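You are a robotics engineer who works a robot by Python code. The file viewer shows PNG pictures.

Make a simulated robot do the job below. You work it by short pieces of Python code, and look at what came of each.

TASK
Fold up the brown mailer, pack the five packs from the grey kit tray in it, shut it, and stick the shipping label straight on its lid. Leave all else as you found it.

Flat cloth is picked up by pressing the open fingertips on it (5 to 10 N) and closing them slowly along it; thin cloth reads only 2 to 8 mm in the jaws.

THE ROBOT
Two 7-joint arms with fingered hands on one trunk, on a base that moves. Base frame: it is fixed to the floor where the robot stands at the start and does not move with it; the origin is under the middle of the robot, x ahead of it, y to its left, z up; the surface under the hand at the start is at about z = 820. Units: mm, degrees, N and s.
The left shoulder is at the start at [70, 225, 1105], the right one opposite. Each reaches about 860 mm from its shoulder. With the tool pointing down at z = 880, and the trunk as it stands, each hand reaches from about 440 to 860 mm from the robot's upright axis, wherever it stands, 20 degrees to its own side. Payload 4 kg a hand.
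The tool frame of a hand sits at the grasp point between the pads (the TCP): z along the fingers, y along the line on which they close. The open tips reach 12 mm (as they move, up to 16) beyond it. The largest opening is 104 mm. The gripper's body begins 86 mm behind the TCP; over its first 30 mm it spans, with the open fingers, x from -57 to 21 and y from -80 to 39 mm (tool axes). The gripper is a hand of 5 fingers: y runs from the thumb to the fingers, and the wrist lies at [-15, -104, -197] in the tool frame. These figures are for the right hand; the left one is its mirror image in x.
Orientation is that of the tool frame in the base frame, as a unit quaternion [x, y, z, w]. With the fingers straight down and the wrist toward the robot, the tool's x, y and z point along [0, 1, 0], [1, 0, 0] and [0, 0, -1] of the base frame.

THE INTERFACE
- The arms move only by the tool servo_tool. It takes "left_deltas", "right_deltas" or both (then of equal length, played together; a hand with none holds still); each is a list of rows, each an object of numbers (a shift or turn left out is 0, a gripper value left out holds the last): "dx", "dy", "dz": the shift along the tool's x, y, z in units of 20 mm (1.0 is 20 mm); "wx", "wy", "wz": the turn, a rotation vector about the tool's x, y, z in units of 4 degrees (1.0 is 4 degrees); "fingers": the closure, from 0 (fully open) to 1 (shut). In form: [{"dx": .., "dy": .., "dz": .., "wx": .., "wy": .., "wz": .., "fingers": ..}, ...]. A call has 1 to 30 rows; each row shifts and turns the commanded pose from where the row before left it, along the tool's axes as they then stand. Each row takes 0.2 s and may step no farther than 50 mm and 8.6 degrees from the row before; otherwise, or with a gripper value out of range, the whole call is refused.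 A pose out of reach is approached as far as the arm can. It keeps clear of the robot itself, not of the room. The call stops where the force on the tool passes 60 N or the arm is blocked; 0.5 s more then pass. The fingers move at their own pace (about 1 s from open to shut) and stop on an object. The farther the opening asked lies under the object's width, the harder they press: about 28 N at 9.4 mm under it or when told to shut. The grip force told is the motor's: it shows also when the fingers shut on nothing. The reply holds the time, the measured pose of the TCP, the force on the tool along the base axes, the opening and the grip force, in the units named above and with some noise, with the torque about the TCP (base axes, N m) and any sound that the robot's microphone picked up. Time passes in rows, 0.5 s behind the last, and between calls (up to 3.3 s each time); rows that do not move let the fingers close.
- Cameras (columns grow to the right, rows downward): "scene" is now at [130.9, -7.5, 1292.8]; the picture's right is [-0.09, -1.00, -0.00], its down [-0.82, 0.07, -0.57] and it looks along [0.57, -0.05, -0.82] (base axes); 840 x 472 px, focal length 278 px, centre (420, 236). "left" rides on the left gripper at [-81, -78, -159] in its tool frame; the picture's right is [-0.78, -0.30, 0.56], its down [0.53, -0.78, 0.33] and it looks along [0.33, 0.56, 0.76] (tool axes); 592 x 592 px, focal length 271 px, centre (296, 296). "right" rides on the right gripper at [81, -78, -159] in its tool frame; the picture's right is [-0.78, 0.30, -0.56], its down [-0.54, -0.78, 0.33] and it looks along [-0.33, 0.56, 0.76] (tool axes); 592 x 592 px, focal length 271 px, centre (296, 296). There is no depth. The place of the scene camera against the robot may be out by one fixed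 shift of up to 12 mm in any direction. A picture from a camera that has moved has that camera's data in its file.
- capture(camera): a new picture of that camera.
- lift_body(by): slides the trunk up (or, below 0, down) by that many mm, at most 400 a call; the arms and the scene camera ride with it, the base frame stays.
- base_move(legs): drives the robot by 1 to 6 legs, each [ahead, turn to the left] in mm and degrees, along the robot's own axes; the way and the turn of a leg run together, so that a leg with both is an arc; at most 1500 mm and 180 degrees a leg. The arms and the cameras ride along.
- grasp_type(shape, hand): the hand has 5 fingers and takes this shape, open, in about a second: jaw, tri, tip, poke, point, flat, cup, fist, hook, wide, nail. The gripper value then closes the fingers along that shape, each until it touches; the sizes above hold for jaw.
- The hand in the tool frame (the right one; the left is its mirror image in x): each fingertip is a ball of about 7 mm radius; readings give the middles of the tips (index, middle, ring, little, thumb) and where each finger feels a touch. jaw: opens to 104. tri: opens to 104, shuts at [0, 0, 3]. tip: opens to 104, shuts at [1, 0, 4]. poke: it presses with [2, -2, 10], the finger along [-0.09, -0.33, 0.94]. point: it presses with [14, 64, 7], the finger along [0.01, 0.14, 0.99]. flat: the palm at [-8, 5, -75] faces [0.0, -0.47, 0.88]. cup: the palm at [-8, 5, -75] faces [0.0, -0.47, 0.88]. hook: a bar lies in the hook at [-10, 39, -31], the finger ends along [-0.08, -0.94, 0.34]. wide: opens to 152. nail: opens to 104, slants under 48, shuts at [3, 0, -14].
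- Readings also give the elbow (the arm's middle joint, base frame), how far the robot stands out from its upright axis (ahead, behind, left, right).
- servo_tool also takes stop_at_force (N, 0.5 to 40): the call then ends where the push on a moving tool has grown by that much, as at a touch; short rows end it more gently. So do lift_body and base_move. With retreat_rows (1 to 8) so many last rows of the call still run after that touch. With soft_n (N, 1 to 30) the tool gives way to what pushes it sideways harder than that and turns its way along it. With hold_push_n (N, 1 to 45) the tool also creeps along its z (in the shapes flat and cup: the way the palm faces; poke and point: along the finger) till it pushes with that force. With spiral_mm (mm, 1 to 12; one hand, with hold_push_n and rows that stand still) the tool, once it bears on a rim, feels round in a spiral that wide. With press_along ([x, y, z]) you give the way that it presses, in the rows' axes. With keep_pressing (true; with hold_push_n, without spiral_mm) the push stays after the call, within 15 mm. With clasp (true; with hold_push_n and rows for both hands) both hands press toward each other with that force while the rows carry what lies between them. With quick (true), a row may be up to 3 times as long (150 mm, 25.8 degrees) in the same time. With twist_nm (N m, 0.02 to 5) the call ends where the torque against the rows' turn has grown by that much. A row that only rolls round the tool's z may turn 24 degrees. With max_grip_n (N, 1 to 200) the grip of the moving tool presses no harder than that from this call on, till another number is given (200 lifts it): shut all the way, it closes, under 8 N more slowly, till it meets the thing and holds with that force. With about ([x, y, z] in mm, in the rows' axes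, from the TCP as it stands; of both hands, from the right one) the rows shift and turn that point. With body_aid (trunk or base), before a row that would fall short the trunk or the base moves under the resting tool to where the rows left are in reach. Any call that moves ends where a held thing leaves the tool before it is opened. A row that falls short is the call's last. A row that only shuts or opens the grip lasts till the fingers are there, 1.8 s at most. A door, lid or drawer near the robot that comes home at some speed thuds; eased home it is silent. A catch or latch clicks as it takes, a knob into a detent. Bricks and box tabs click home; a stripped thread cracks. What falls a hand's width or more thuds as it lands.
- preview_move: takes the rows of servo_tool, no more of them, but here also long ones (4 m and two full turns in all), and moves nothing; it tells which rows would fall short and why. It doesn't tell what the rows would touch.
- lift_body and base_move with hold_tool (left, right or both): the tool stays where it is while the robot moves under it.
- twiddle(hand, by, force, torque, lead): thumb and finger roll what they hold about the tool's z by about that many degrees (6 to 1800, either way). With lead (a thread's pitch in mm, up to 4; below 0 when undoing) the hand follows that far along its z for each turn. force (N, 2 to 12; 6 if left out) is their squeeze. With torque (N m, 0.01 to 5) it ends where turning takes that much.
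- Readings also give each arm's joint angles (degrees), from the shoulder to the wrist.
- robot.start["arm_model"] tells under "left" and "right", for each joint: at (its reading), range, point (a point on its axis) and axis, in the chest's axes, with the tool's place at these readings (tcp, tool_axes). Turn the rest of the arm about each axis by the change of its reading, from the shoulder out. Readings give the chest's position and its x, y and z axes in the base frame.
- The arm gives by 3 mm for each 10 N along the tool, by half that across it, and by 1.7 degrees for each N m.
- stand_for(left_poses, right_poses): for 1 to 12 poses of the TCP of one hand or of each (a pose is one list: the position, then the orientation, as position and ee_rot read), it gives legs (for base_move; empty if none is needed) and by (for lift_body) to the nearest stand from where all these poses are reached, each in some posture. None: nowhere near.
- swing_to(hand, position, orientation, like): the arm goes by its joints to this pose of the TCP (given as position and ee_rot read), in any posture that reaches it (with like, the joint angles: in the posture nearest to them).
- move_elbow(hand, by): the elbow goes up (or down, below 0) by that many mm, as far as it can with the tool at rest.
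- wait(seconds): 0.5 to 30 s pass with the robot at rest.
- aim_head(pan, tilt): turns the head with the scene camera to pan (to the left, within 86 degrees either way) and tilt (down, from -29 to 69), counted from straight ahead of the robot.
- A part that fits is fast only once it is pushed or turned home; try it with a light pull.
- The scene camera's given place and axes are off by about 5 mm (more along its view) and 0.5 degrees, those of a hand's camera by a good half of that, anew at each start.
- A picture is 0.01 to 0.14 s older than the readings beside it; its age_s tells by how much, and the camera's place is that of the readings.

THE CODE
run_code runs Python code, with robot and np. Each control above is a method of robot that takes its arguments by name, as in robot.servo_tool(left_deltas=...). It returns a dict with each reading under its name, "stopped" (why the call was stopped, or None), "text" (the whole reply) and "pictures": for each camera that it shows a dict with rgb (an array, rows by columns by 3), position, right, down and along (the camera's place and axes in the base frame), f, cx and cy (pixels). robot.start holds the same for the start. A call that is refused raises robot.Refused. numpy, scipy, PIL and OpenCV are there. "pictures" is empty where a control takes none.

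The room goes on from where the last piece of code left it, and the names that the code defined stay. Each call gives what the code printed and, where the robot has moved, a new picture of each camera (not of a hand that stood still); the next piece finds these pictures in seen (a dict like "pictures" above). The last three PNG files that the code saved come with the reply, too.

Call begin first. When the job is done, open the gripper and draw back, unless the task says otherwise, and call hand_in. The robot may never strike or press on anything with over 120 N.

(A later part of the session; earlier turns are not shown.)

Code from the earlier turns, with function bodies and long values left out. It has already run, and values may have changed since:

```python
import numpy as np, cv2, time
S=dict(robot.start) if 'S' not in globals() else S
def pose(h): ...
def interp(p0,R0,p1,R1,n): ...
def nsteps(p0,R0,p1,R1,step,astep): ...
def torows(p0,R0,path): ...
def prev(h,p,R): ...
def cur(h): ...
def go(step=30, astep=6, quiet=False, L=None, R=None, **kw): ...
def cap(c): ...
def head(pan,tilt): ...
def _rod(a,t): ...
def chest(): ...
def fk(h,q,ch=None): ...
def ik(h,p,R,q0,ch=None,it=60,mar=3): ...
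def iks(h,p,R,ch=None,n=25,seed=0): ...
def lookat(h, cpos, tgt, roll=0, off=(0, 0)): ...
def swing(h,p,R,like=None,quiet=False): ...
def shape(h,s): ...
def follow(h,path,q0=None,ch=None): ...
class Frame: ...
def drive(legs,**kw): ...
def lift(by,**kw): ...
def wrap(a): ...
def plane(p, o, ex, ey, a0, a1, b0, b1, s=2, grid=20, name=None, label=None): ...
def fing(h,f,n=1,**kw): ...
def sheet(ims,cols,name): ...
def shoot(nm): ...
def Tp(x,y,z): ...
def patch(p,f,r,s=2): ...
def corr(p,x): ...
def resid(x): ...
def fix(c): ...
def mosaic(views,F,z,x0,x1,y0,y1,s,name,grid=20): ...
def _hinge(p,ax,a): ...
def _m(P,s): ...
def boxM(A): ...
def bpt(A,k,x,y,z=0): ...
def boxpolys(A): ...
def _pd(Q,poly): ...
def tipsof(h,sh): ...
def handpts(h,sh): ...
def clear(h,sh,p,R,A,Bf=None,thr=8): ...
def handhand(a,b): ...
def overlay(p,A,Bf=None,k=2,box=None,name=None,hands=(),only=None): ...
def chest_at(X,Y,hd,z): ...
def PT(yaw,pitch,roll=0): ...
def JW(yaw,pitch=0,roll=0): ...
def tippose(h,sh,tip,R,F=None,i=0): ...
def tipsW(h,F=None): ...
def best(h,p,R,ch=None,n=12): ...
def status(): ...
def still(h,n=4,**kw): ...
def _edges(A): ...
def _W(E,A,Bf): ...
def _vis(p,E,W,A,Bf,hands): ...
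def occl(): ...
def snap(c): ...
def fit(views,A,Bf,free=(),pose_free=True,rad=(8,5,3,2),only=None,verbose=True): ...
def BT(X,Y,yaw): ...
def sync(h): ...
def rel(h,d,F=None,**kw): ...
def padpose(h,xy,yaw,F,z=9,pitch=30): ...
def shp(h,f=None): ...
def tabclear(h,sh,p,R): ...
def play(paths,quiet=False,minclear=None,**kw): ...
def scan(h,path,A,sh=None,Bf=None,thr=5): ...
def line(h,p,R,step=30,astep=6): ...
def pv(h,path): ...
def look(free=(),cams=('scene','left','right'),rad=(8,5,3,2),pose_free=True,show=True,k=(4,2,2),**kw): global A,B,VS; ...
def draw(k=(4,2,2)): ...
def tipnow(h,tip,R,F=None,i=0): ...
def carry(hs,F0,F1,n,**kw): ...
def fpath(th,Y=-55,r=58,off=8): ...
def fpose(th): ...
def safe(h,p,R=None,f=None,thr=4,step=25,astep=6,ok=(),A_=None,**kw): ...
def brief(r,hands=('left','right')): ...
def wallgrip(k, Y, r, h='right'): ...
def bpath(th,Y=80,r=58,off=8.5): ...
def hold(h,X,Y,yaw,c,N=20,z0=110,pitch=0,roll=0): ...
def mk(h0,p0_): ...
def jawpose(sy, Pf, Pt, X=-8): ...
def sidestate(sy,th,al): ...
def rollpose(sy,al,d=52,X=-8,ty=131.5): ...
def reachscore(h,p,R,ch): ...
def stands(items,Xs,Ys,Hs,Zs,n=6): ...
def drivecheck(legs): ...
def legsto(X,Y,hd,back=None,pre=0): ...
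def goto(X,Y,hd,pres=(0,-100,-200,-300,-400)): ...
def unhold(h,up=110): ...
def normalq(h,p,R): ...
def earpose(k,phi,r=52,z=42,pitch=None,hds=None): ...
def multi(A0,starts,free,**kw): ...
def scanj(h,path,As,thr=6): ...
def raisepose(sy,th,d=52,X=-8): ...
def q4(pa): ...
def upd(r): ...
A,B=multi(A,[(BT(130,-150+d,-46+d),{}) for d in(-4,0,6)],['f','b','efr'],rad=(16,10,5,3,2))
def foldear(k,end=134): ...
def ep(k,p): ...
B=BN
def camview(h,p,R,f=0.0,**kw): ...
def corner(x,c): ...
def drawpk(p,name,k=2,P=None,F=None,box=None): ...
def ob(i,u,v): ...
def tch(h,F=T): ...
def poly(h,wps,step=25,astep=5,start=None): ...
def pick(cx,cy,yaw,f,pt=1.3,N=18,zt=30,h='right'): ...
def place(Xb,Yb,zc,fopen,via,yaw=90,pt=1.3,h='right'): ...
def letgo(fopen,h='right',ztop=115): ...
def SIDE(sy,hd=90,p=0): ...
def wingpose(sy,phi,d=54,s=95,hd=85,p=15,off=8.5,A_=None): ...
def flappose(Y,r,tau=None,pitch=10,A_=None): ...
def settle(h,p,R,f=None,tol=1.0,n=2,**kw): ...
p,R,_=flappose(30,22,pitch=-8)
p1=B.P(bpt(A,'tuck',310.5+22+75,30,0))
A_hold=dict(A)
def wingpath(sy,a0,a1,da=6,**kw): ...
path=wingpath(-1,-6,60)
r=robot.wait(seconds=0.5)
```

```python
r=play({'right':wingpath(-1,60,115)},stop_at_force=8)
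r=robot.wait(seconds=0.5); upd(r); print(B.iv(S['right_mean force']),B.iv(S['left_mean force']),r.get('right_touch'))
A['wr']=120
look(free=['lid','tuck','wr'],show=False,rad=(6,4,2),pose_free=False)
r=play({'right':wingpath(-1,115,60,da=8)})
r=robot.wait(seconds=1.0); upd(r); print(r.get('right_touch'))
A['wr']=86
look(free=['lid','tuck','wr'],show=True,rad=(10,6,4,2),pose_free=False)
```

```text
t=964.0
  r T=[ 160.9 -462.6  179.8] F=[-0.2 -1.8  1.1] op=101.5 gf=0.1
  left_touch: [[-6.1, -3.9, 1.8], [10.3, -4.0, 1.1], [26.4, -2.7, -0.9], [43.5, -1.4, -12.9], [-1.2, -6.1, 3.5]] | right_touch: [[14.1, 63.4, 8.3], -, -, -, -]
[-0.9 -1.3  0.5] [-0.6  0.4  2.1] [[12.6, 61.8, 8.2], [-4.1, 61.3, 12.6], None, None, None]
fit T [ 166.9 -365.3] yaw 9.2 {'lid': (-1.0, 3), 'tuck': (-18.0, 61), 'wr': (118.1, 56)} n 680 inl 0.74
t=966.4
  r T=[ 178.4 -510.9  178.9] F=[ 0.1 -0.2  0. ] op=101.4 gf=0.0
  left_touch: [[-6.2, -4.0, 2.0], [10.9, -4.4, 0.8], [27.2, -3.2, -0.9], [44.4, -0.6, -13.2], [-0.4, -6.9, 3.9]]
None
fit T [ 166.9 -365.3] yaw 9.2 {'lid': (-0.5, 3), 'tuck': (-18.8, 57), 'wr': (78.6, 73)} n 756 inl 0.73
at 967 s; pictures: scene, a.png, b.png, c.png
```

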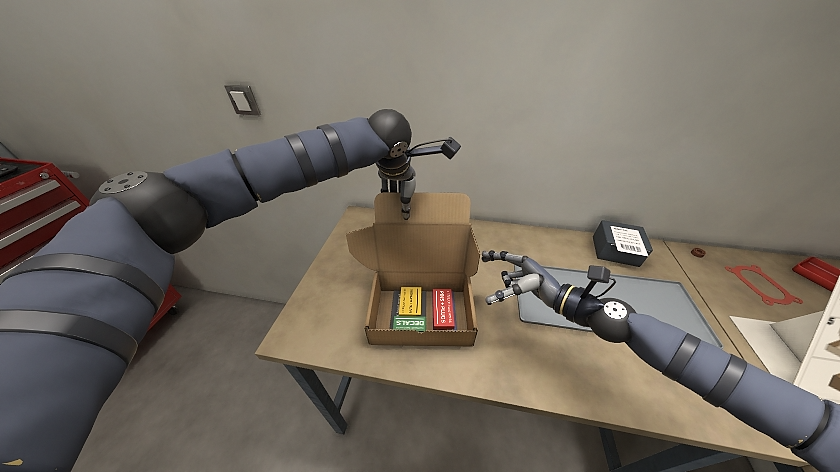

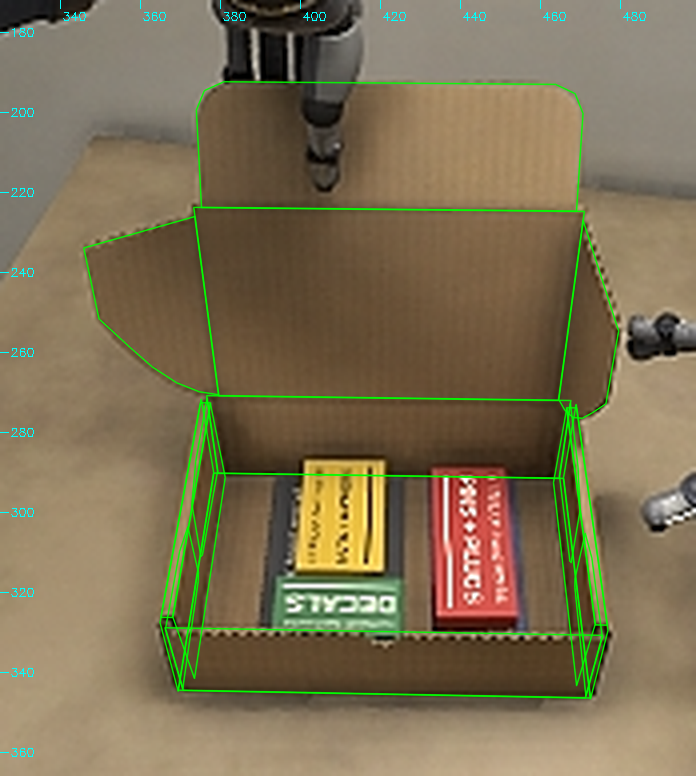

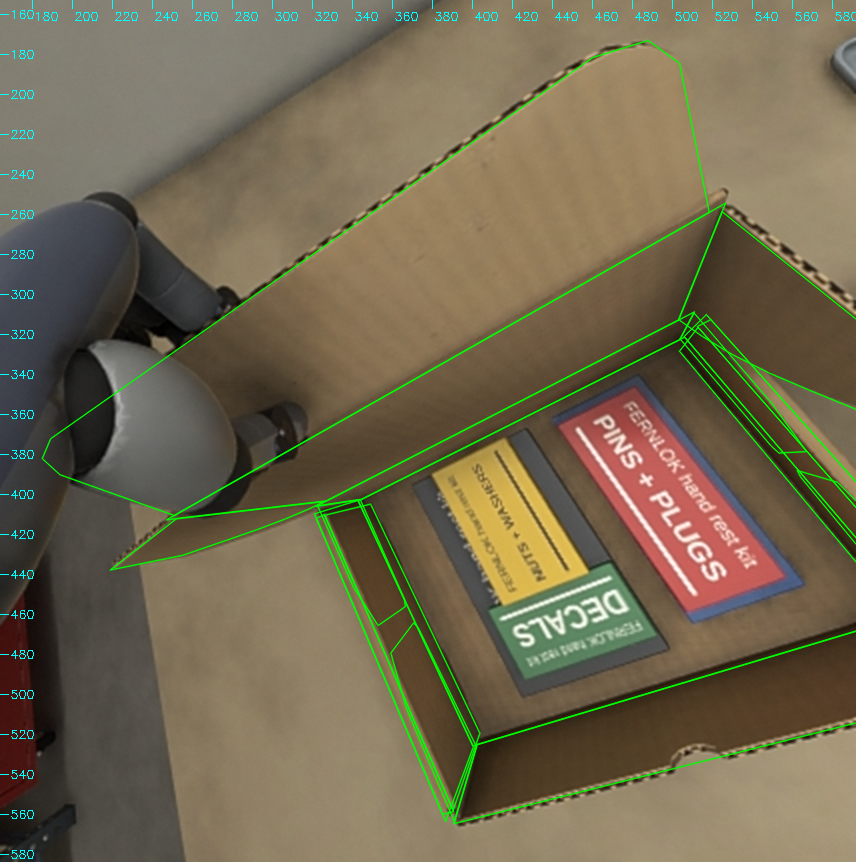

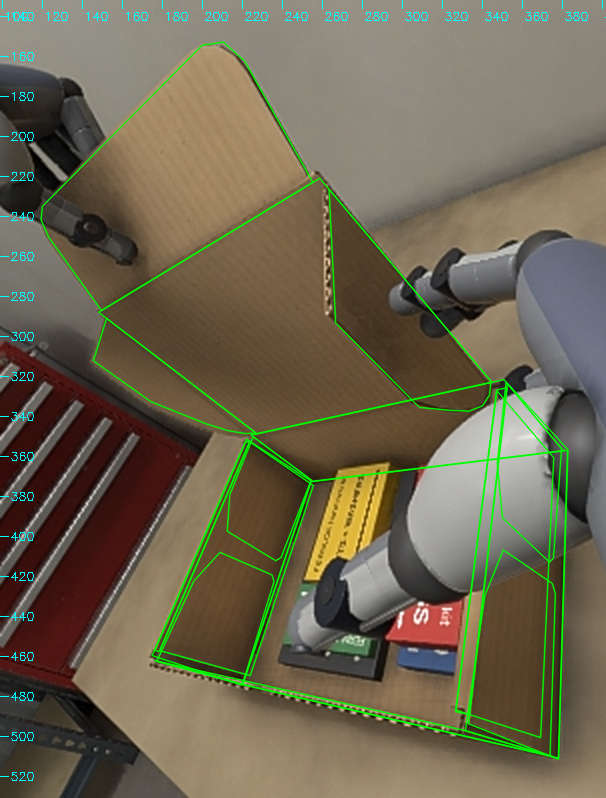

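```python
r=play({'right':wingpath(-1,60,131)},stop_at_force=8)
r=robot.wait(seconds=0.5); upd(r); print(B.iv(S['right_mean force']),B.iv(S['left_mean force']),r.get('right_touch'))
A['wr']=133
look(free=['lid','tuck','wr'],show=False,rad=(6,4,2),pose_free=False)
r=play({'right':wingpath(-1,131,66,da=8)})
r=robot.wait(seconds=1.0); upd(r); print(r.get('right_touch'))
A['wr']=92
look(free=['lid','tuck','wr'],show=True,rad=(10,6,4,2),pose_free=False)
```

```text
t=970.6
  r T=[ 164.4 -449.2  178.9] F=[ 0.1 -2.4  0.4] op=101.2 gf=0.0
  left_touch: [[-5.9, -3.9, 2.8], [11.3, -3.2, 0.3], [27.0, -2.8, -0.9], [42.5, -1.0, -11.7], [0.8, -6.9, 4.5]] | right_touch: [[12.8, 65.6, 7.5], -, -, -, -]
[-0.5 -2.   0.1] [0.  1.  1.8] [None, [-4.3, 61.9, 12.6], None, None, None]
fit T [ 166.9 -365.3] yaw 9.2 {'lid': (-0.7, 4), 'tuck': (-18.0, 59), 'wr': (132.6, 55)} n 677 inl 0.72
t=973.4
  r T=[ 176.  -507.3  180.2] F=[-0.2  0.5 -0.5] op=102.8 gf=0.0
  left_touch: [[-5.0, -3.6, 2.8], [10.8, -4.3, 0.7], [27.0, -4.0, -0.4], [44.1, -0.8, -12.8], [-0.3, -7.8, 4.2]]
None
fit T [ 166.9 -365.3] yaw 9.2 {'lid': (-0.5, 4), 'tuck': (-18.4, 58), 'wr': (90.1, 68)} n 746 inl 0.72
at 974 s; pictures: scene, right, a.png, b.png, c.png
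```

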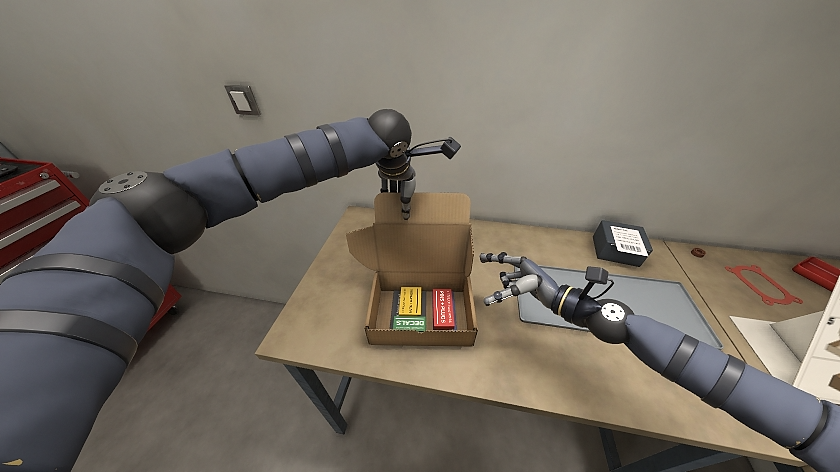

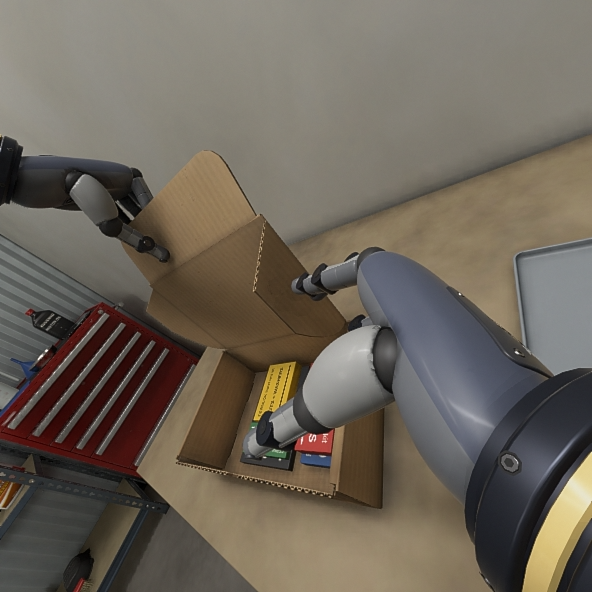

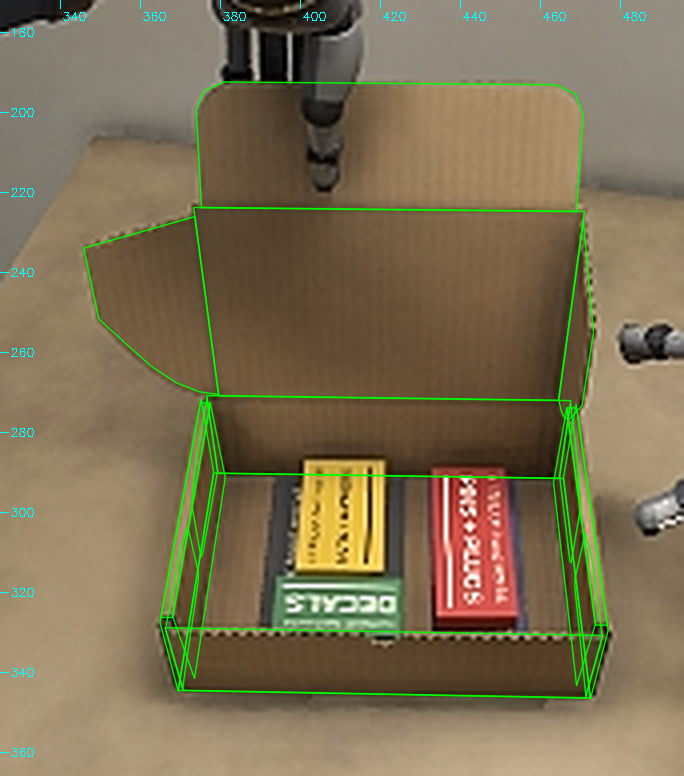

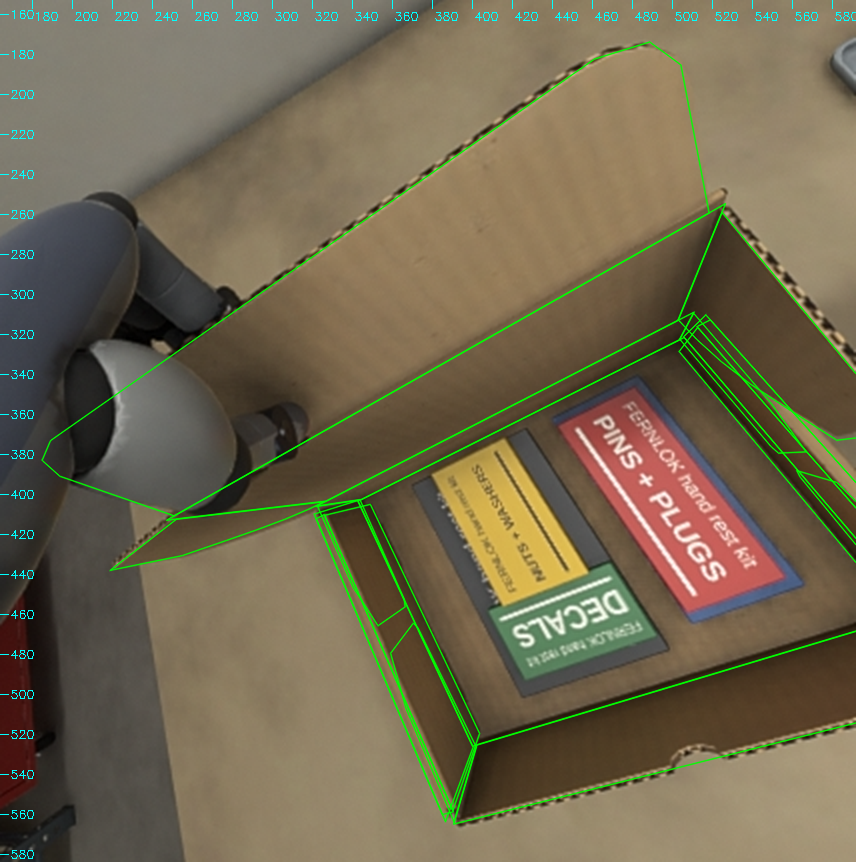

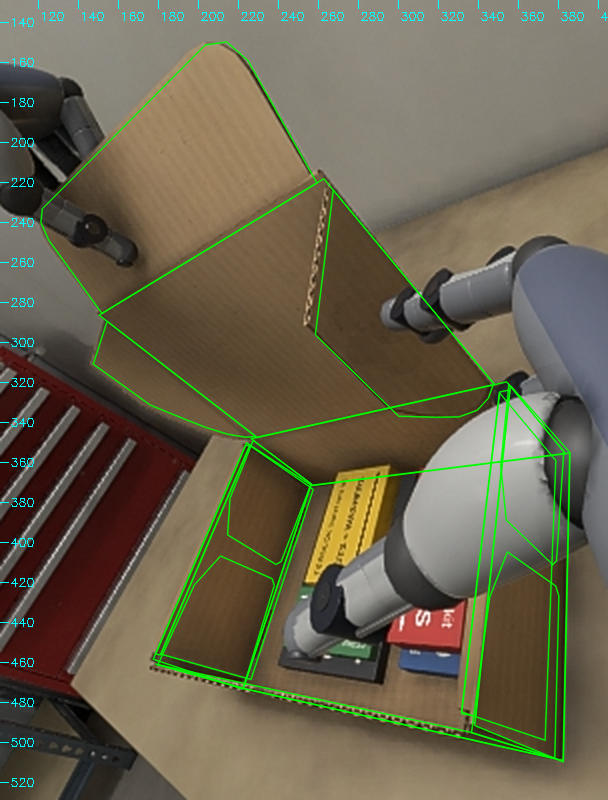

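```python
r=play({'right':wingpath(-1,66,135)},stop_at_force=8)
r=play({'right':wingpath(-1,135,66,da=8)})
A['wr']=93
r=rel('right',[-20,-90,20],F=B); sync('right')
look(free=['lid','tuck','wr'],show=False,rad=(6,4,2),pose_free=False)
r=fing('left',0.4,2); sync('left')
r=rel('left',[24,0,85],F=B,stop_at_force=4); sync('left')
safe('left',B.P([20,200,345]),B.M(JW(-30,12)),f=0.0)
r=robot.wait(seconds=0.5); upd(r)
look(free=['lid','tuck','wr'],show=True,rad=(8,6,4,2),pose_free=True)
status()
```

```text
t=977.4
  r T=[ 167.  -445.3  179.9] F=[-1.1 -2.2 -0.5] op=101.9 gf=0.0
  left_touch: [[-5.9, -4.5, 2.3], [10.7, -4.1, -0.1], [26.9, -3.1, -0.6], [43.7, -1.2, -12.6], [-0.1, -6.8, 4.0]] | right_touch: [[12.8, 63.9, 7.7], -, -, -, -]
t=979.6
  r T=[ 174.4 -505.8  179.6] F=[-0.4 -0.1 -0.1] op=101.5 gf=0.0
  left_touch: [[-5.8, -4.2, 2.3], [11.5, -4.5, -0.6], [27.4, -4.2, -1.5], [43.7, -0.3, -13.0], [-0.3, -7.1, 3.1]]
t=980.9
  r T=[ 168.8 -599.1  200. ] F=[0.1 0.5 0.6] op=101.5 gf=0.1
  left_touch: [[-6.1, -4.1, 1.8], [12.0, -3.6, -0.4], [26.6, -4.2, -1.3], [43.3, -1.4, -12.9], [-0.2, -7.2, 3.4]]
fit T [ 166.9 -365.3] yaw 9.2 {'lid': (-1.2, 3), 'tuck': (-16.8, 67), 'wr': (95.0, 86)} n 780 inl 0.73
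t=983.2
  l T=[ 271.3 -314.9  254.6] F=[-0.2 -0.3  0.8] op=63.8 gf=0.1
t=987.6
  l T=[ 297.2 -312.1  338.4] F=[ 0.4 -0.7  0.1] op=63.8 gf=0.0
preview left OK
t=991.1
  l T=[ 155.  -163.7  347.4] F=[ 0.4 -0.1  0.3] op=95.9 gf=0.1
fit T [ 165.6 -365.1] yaw 9.4 {'lid': (-1.1, 4), 'tuck': (-19.7, 100), 'wr': (93.6, 101)} n 844 inl 0.83
robot T [-362.6 -464.6] 10.9 chest z 1260.3
  left T [ 154.7 -163.5  347.5] q [90.1, 61.5, -75.3, 111.3, 78.2, -57.3, 22.1] el [-218.3   75.9  441.7] jaw
  right T [ 169.7 -598.1  199.2] q [0.4, 64.7, -19.1, 107.6, 139.2, -21.3, -2.3] el [-180.6 -960.9  286.8] tri
at 992 s; pictures: scene, right, left, a.png, b.png, c.png
```

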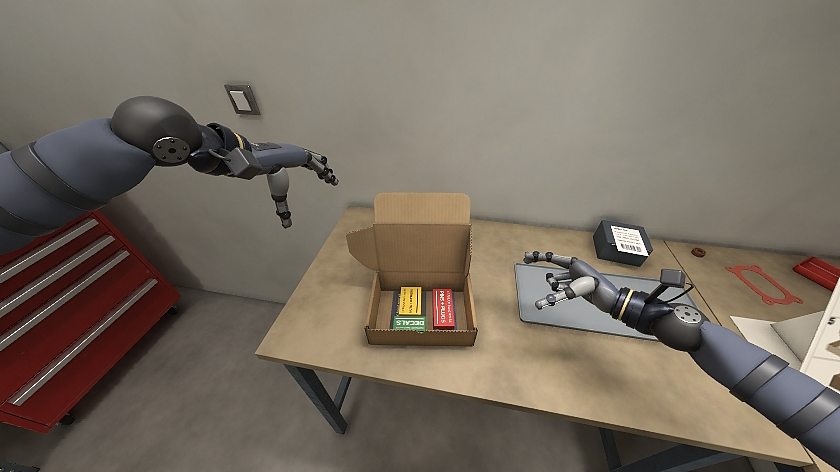

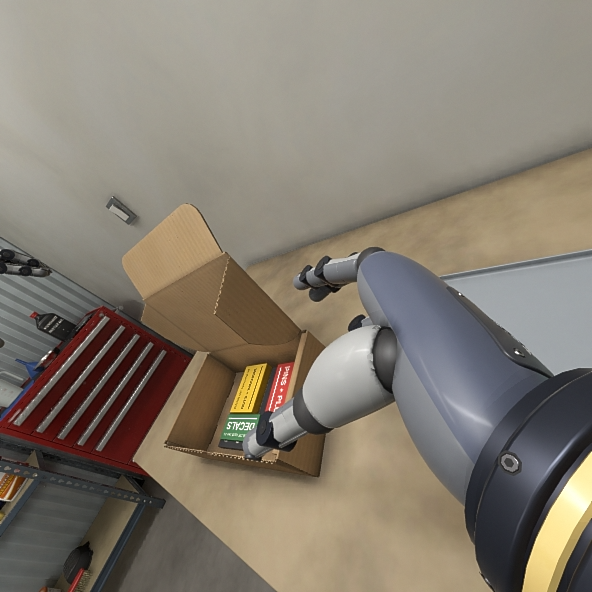

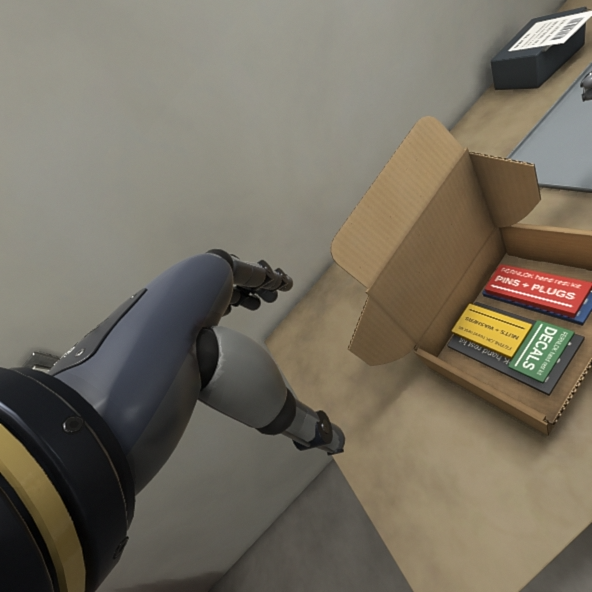

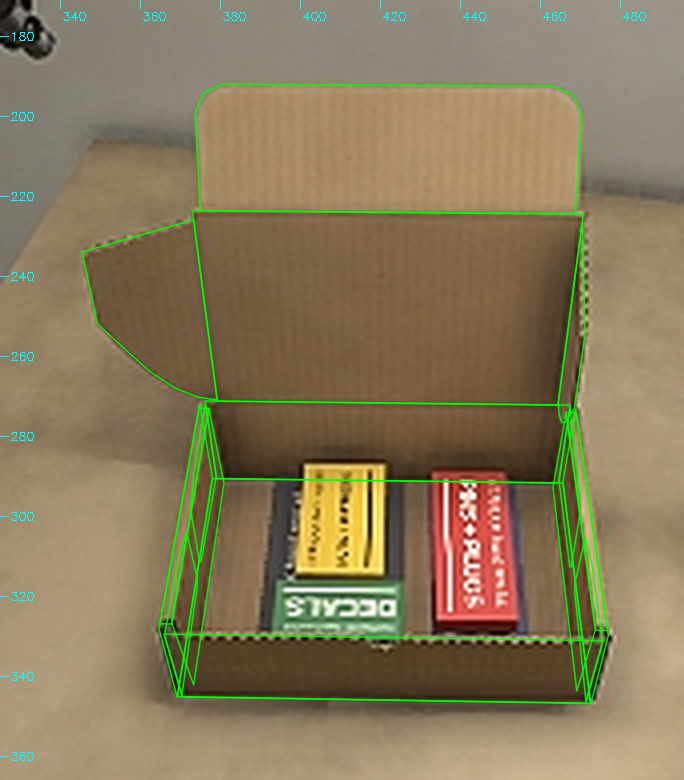

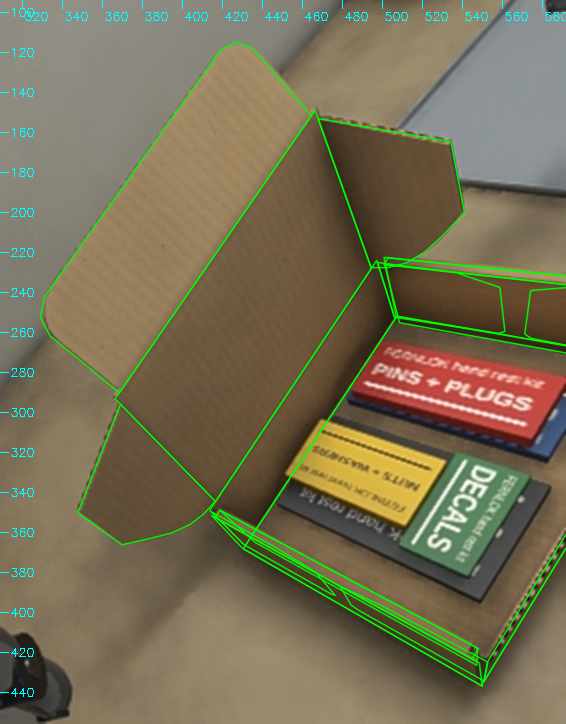

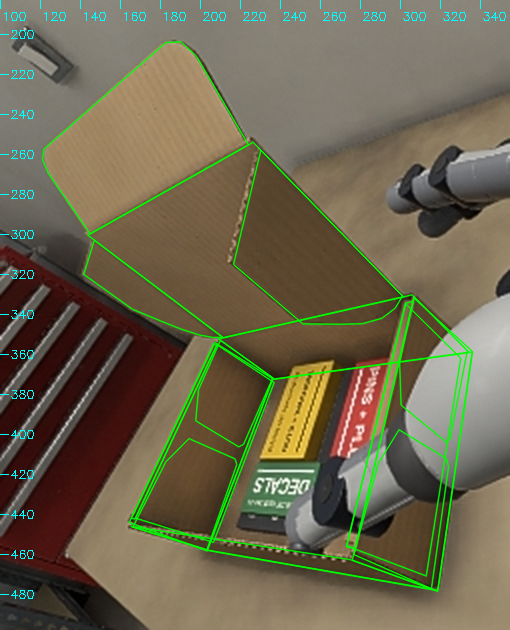

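```python
shape('left','tri'); shape('right','jaw'); sync('left'); sync('right')
def flappose(Y,r,tau=None,pitch=10,A_=None):
    A2=dict(A_ or A)
    if tau is not None: A2['tuck']=tau
    c=bpt(A2,'tuck',310.5+r,Y,0); R=JW(0,pitch)
    return B.P(c-R@np.array([0,-4.5,3.0])),B.M(R),A2
pw,Rw,_=wingpose(1,0,off=20)
safe('left',pw+B.R@np.array([-40,90,60]),Rw,f=0.0)
safe('left',pw+B.R@np.array([0,50,0]),Rw,f=0.0)
p,R,_=flappose(-20,26,pitch=-8)
p1=B.P(bpt(A,'tuck',310.5+26+75,-20,0))
safe('right',B.P([0,-210,345]),B.M(JW(25,15)),f=0.35)
safe('right',p1+np.array([0,0,15]),R,f=0.35)
r=safe('right',p,R,f=0.35,stop_at_force=3)
print(tipsW('right',B)[[0,1,4]],r.get('right_touch'))
status()
```

```text
left tri None [[-8.5, 57.7, 3.1], [8.6, 58.9, 3.6], [25.0, -7.1, -50.7], [35.5, -8.3, -57.0], [0.0, -58.7, 2.1]]
right jaw None [[5.9, 58.9, 2.7], [-10.9, 59.5, 3.8], [-27.8, 53.5, 1.6], [-42.8, 49.0, -15.9], [0.3, -58.4, 2.5]]
preview left OK
t=1000.8
  l T=[ 134.3 -114.4  231.9] F=[-0.1  0.5 -0.3] op=95.9 gf=0.0
preview left OK
t=1002.2
  l T=[ 179.1 -146.6  172.1] F=[-0.9 -0.   0.2] op=95.9 gf=0.2
preview right OK
t=1005.4
  r T=[ 200.8 -572.6  344.6] F=[-0.  -0.4  0.5] op=66.9 gf=0.0
preview right OK
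t=1008.5
  r T=[ 303.1 -361.4  338.4] F=[0.8 0.4 0.4] op=66.9 gf=0.0
preview right OK
t=1013.0
  r T=[ 279.4 -367.8  255.1] F=[-0.3  0.1  0.3] op=66.9 gf=0.2
[[151.2 -15.2 244.9]
 [151.8 -31.9 245.6]
 [ 69.1 -21.2 258.1]] None
robot T [-362.6 -464.6] 10.9 chest z 1252.4
  left T [ 179.4 -146.5  172. ] q [31.1, 55.2, -44.4, 86.2, 141.5, -27.4, -5.0] el [-272.1   51.3  265.7] tri
  right T [ 279.4 -367.8  255.1] q [79.9, 11.8, -66.8, 72.2, 49.5, -90.0, 53.7] el [  71.3 -662.4  380.4] jaw
at 1013 s; pictures: scene, right, left
```

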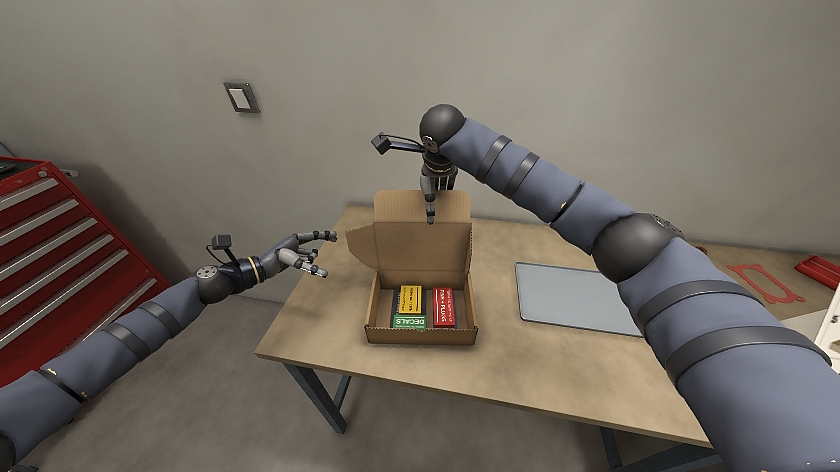

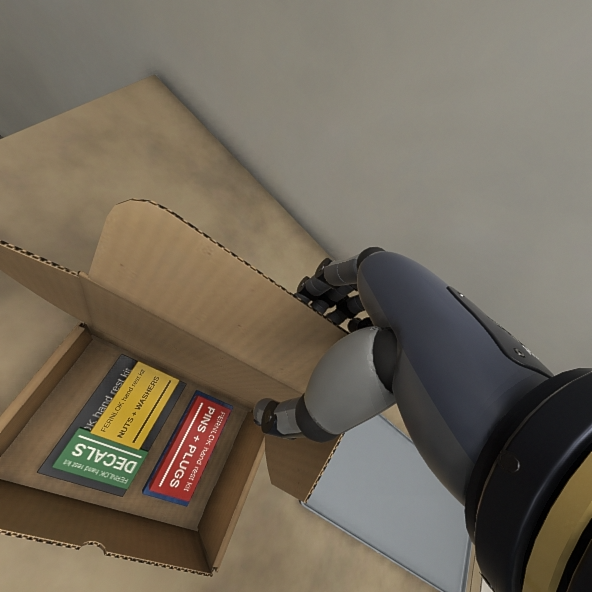

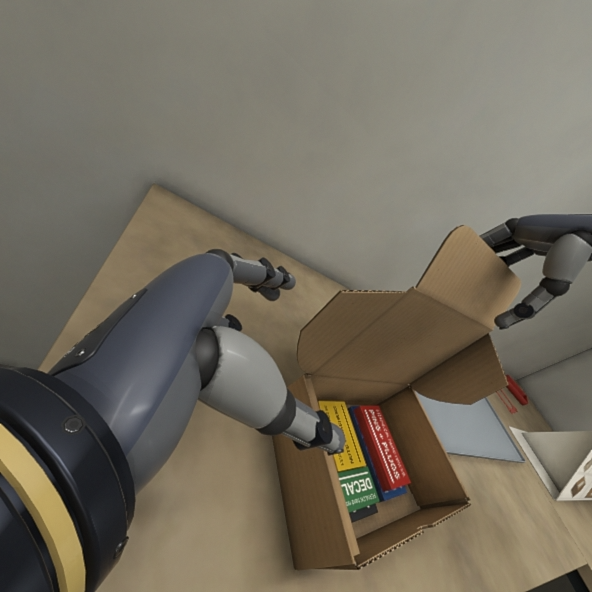

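```python
r=fing('right',1.0,3,max_grip_n=14); print(tch('right',B))
look(free=['lid','tuck'],show=False,rad=(6,4,2),pose_free=False)
A_hold=dict(A)
pw,Rw,_=wingpose(1,0,off=18,A_=A_hold)
sync('left')
safe('left',pw,Rw,f=0.0,stop_at_force=3)
r=play({'left':wingpath(1,-6,70)},stop_at_force=8)
if not r['stopped']: r=play({'left':wingpath(1,70,130)},stop_at_force=8)
r=robot.wait(seconds=0.5); upd(r); print(B.iv(S['left_mean force']),B.iv(S['right_mean force']),r.get('left_touch'))
A['wl']=132
look(free=['lid','tuck','wl'],show=False,rad=(8,6,4,2),pose_free=False)
r=play({'left':wingpath(1,130,66,da=8)})
r=robot.wait(seconds=1.0); upd(r); print(r.get('left_touch'))
A['wl']=90
look(free=['lid','tuck','wl'],show=True,rad=(10,6,4,2),pose_free=False)
```

```text
t=1018.6
  r T=[ 278.9 -367.8  254.9] F=[-0.3 -0.1  0.1] op=0.0 gf=13.7
  right_touch: [[6.3, -3.5, 1.5], [-10.6, -2.9, 1.6], [-26.8, -1.8, -1.0], -, [-0.8, -7.2, 3.6]]
[[107.6, -14.8, 253.9], [108.2, -31.7, 253.7], [109.8, -47.9, 256.2], None, [103.7, -21.9, 252.4]]
fit T [ 165.6 -365.1] yaw 9.4 {'lid': (-1.3, 5), 'tuck': (-20.1, 70)} n 779 inl 0.8
preview left OK
t=1023.8
  l T=[ 190.3 -197.   174.5] F=[ 0.  -0.1  0.4] op=95.9 gf=0.0
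  right_touch: [[7.0, -3.6, 2.1], [-10.7, -2.8, 1.7], [-27.2, -2.9, -1.1], -, [0.0, -7.2, 3.7]]
t=1027.4
  l T=[ 131.3 -232.9  177.7] F=[2.  1.8 0.1] op=94.6 gf=0.2
  left_touch: [[-9.3, 45.7, 9.5], -, -, -, -] | right_touch: [[7.5, -4.0, 2.5], [-11.3, -3.9, 2.3], [-28.1, -2.8, -0.5], -, [0.5, -8.1, 3.8]]
t=1030.2
  l T=[ 139.  -287.3  180.4] F=[-2.3  0.7 -0.4] op=95.8 gf=0.1
  left_touch: [[-13.5, 59.6, 8.2], -, -, -, -] | right_touch: [[7.0, -3.3, 1.9], [-11.3, -3.8, 1.3], [-27.1, -1.8, -1.7], -, [0.4, -6.6, 3.5]]
[-2.4  0.9  0.2] [ 0.9 -0.4  0.2] [[-12.5, 63.8, 8.0], None, None, None, None]
fit T [ 165.6 -365.1] yaw 9.4 {'lid': (-2.8, 1), 'tuck': (-14.6, 59), 'wl': (131.4, 69)} n 685 inl 0.8
t=1034.7
  l T=[ 132.2 -230.5  178. ] F=[-0.1  0.2  0.5] op=96.9 gf=0.0
  right_touch: [[6.0, -3.3, 3.0], [-11.0, -3.0, 1.6], [-26.9, -1.0, -2.5], -, [-0.3, -6.3, 3.6]]
None
fit T [ 165.6 -365.1] yaw 9.4 {'lid': (-1.1, 4), 'tuck': (-18.6, 65), 'wl': (96.8, 64)} n 818 inl 0.75
at 1036 s; pictures: scene, right, left, a.png, b.png, c.png
```

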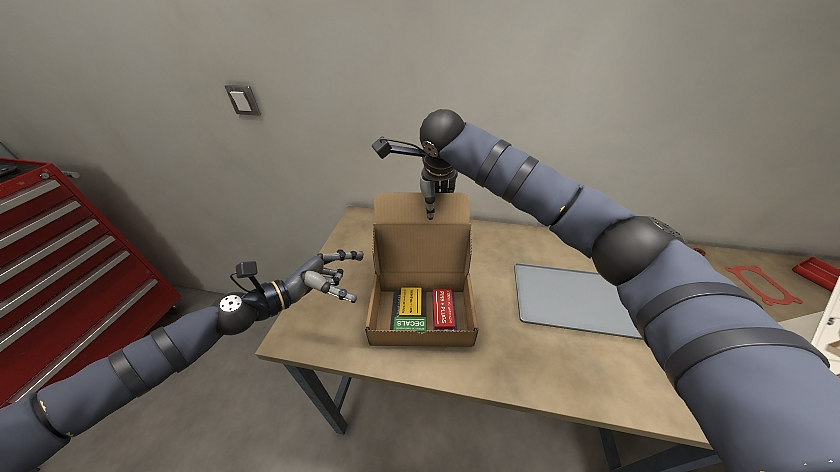

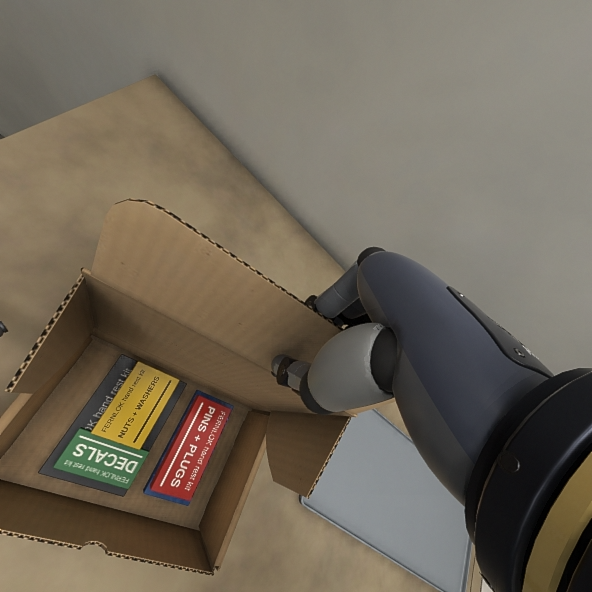

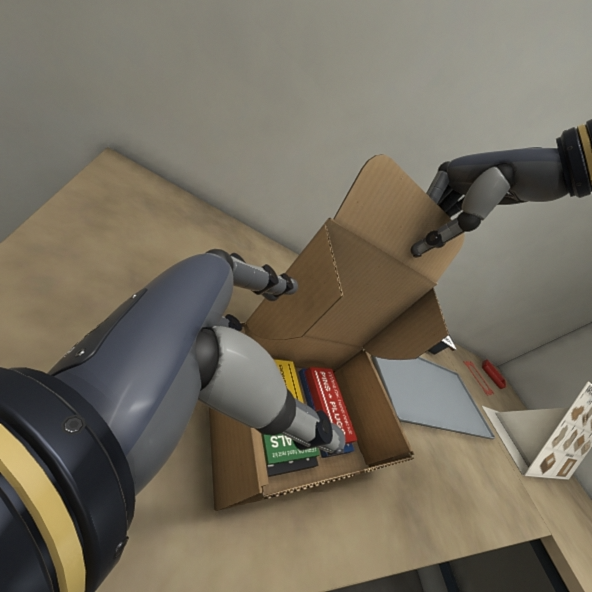

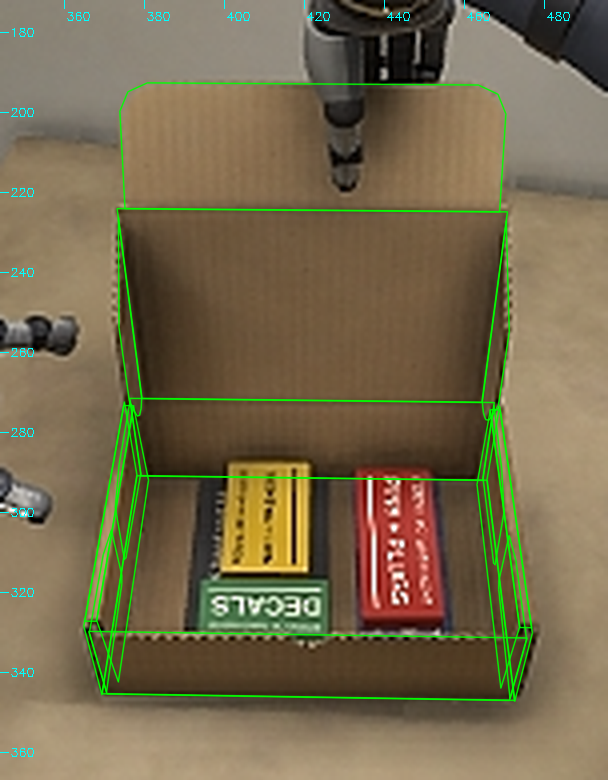

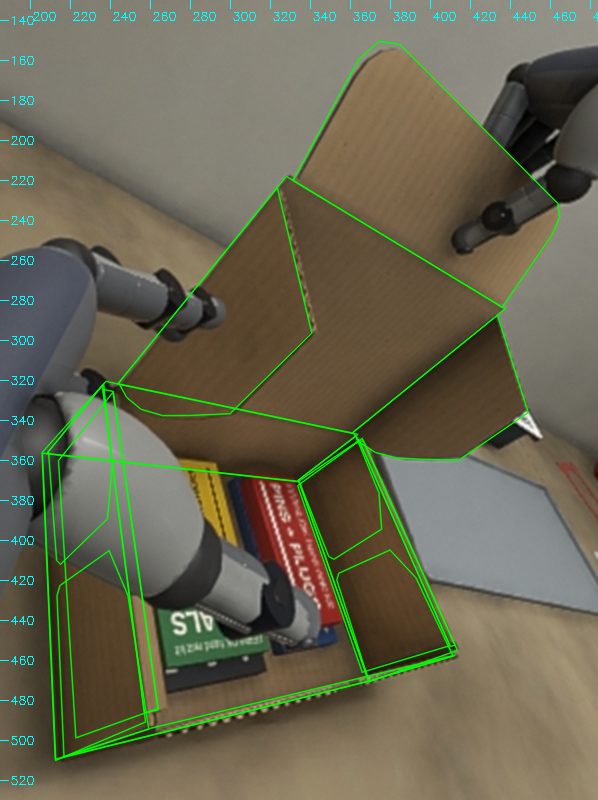

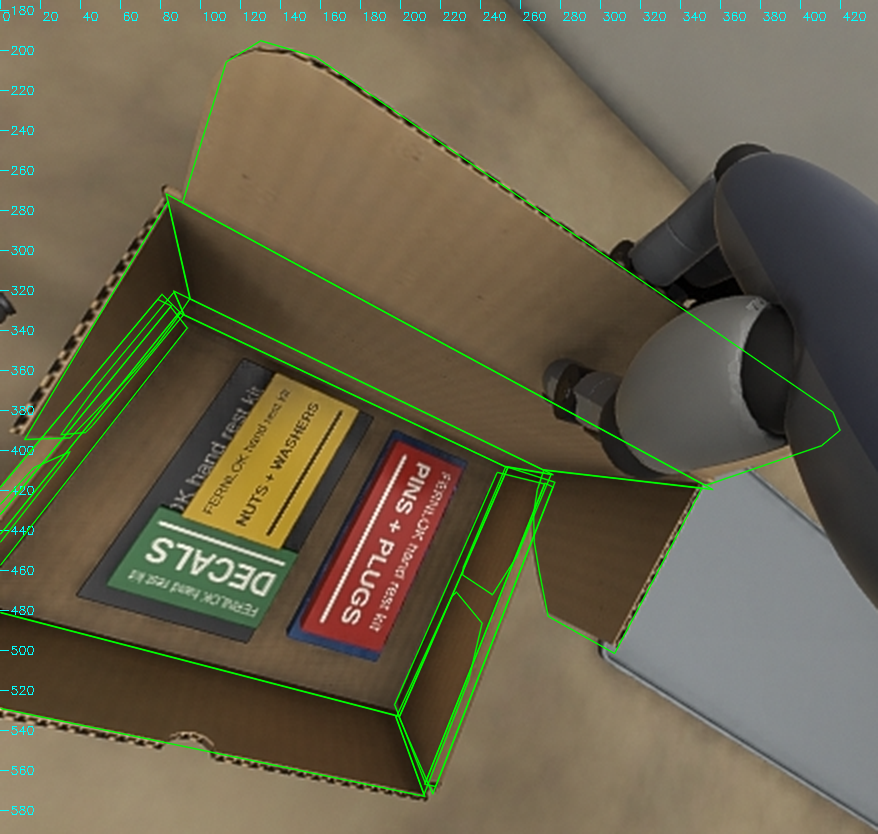

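```python
r=rel('left',[0,70,15],F=B); sync('left')
r=fing('right',0.8,2); sync('right')
p,R,_=flappose(-20,39,pitch=-8)
settle('right',p,R,0.8)
r=fing('right',1.0,3,max_grip_n=20); print(tch('right',B))
look(free=['lid','tuck'],show=False,rad=(6,4,2),pose_free=False)
A_hold=dict(A)
cr=bpt(A,'tuck',310.5,-20,0); c0=B.ip(pose('right')[0]+pose('right')[1]@np.array([0,-4.5,3.0]))
rr_=np.hypot(c0[0]-cr[0],c0[2]-cr[2]); t0=np.degrees(np.arctan2(cr[0]-c0[0],c0[2]-cr[2]))
print(cr,c0,rr_,t0)
def fpose2(ta,pitch):
    c=np.array([cr[0]-rr_*np.sin(np.radians(ta)),c0[1],cr[2]+rr_*np.cos(np.radians(ta))]); R=JW(0,pitch)
    return B.P(c-R@np.array([0,-4.5,3.0])),B.M(R)
TA=[t0,t0+2,-10,0,12,25,45,70,93]; PI=[-8,6,24,35,46,54,62,72,80]
def fpath2(a0,a1):
    us=np.linspace(0,len(TA)-1,400); ta=np.interp(us,range(len(TA)),TA); pi_=np.interp(us,range(len(TA)),PI)
    out=[]; last=None
    for a,b in zip(ta,pi_):
        if a<=a0 or a>a1: continue
        if last is None or max(abs(a-last[0])/5,abs(b-last[1])/4)>=1: out.append((a,b)); last=(a,b)
    out.append((a1,float(np.interp(a1,TA,PI))))
    return out
fp=fpath2(t0-1,93); print(len(fp))
path=[fpose2(*x) for x in fp]
fo=follow('right',path); print(fo[:3])
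for (a,b),(p,R) in list(zip(fp,path))[::4]:
    print(round(a),round(b),clear('right',1.0,p,R,dict(A,tuck=a+4),B,thr=10))
pv('right',path[::3])
```

```text
t=1038.9
  l T=[ 120.5 -160.7  193.4] F=[-0.1  0.4  0.6] op=96.9 gf=0.0
  right_touch: [[6.0, -2.6, 2.7], [-12.0, -2.8, 2.6], [-27.1, -1.0, -1.9], -, [-0.7, -5.3, 4.5]]
t=1041.1
  r T=[ 280.3 -367.9  254.7] F=[-0.2  0.3 -0.4] op=23.4 gf=0.1
t=1044.9
  r T=[ 282.5 -365.9  270.9] F=[-0.2 -0.   0.3] op=0.6 gf=20.2
  right_touch: [[5.7, -2.7, 1.8], [-11.4, -1.8, 1.9], [-27.9, -1.5, 0.7], [-43.4, 3.7, -13.2], [0.1, -4.7, 3.7]]
[[112.3, -14.1, 269.5], [113.2, -31.2, 269.3], [113.8, -47.7, 270.4], [121.0, -63.1, 283.4], [110.0, -19.7, 267.9]]
fit T [ 165.6 -365.1] yaw 9.4 {'lid': (-0.5, 6), 'tuck': (-19.9, 63)} n 831 inl 0.8
[ 93.4 -20.  231.4] [110.3 -19.8 268.6] 40.85743291578881 -24.4285019411834
30
(np.float64(0.46426180165084197), np.float64(19.725956127150752), array([  58.8,   20.3, -103.1,   96.9,  -60.3,  -95.3,  107.4]))
-24 -8 [('tuck', 'thumbT', -5)]
-20 9 [('tuck', 'thumbT', -6)]
-8 26 [('tuck', 'thumbT', -6)]
9 43 [('tuck', 'thumbT', -6)]
29 56 [('tuck', 'thumbT', -5)]
50 64 [('tuck', 'thumbT', -5)]
70 72 [('tuck', 'thumbT', -5)]
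90 79 [('tuck', 'thumbT', -5)]
preview right OK
at 1047 s; pictures: scene, right, left
```

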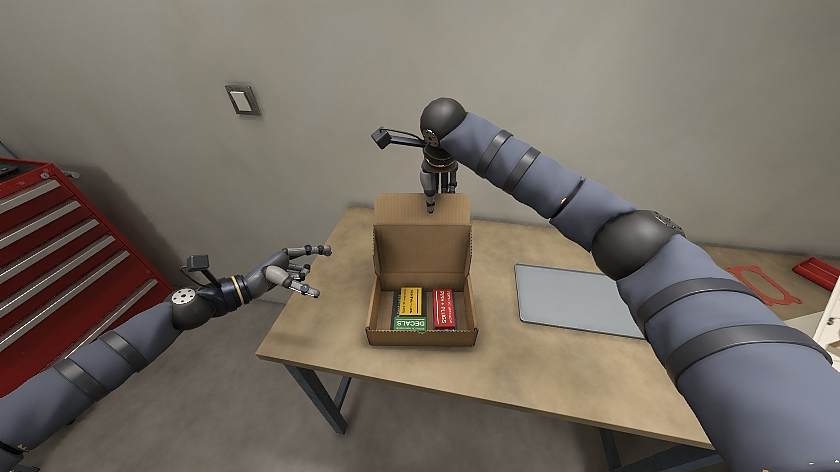

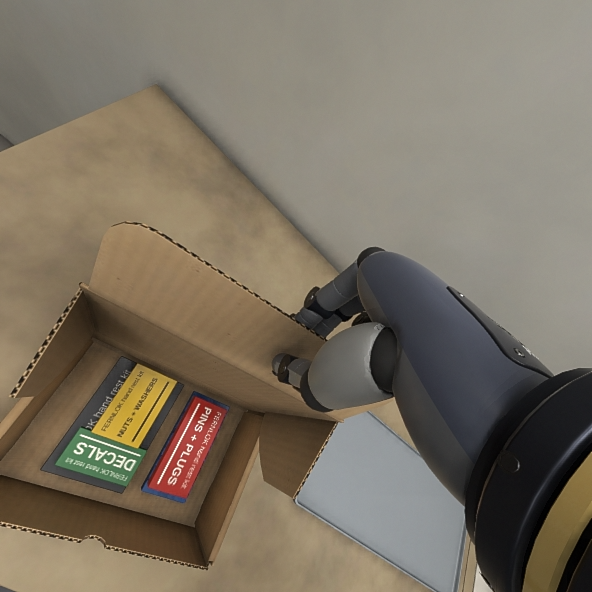

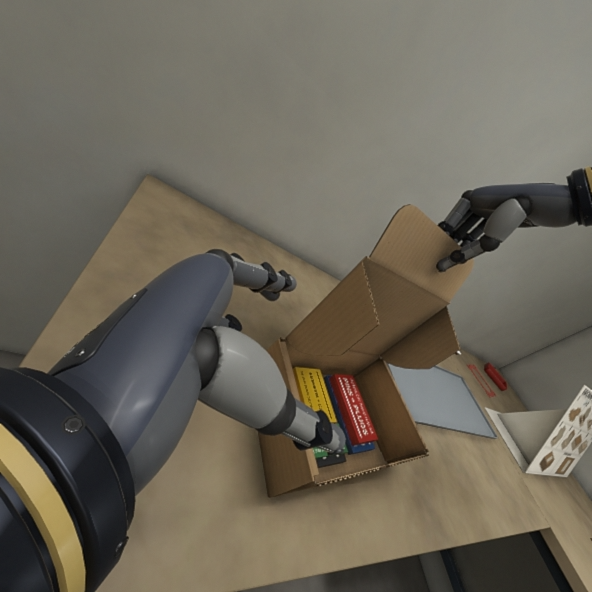

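```python
sync('right')
k=[i for i,x in enumerate(fp) if x[0]<=14][-1]+1
r=play({'right':path[:k]},stop_at_force=10)
r=robot.wait(seconds=0.5); upd(r); print(fp[k-1],B.iv(S['right_mean force']),B.iv(S['right_ft_torque']),r.get('right_touch'))
A['tuck']=fp[k-1][0]+4
look(free=['lid','tuck'],show=True,rad=(12,8,6,4,2),pose_free=False); status()
```

```text
t=1052.8
  r T=[ 252.1 -369.6  273.9] F=[-1.5 -0.9 -3.2] op=0.4 gf=20.0
  right_touch: [[5.7, 0.2, 1.0], [-10.6, -1.7, 0.8], [-27.5, -2.5, -2.1], [-42.3, 1.5, -13.6], [0.3, -6.4, 4.3]]
(np.float64(13.43358395989974), np.float64(46.882205513784456)) [-1.  -0.7 -3.1] [-0.2  0.3  0.2] [[4.7, -1.3, 1.0], [-10.6, -2.4, 1.5], [-27.4, -3.4, -1.6], [-42.5, 0.8, -14.6], [0.9, -6.1, 4.9]]
fit T [ 165.6 -365.1] yaw 9.4 {'lid': (-0.2, 0), 'tuck': (23.4, 41)} n 374 inl 0.66
robot T [-362.6 -464.6] 10.9 chest z 1260.5
  left T [ 120.1 -160.6  192.5] q [15.9, 61.2, -32.7, 100.4, 138.2, -23.8, -1.5] el [-331.4   60.7  282.4] tri
  right T [ 252.2 -369.5  273.9] q [68.9, 23.4, -85.5, 109.1, -12.8, -86.1, 86.9] el [  50.3 -728.7  326.6] jaw
at 1053 s; pictures: scene, right, a.png, b.png, c.png
```

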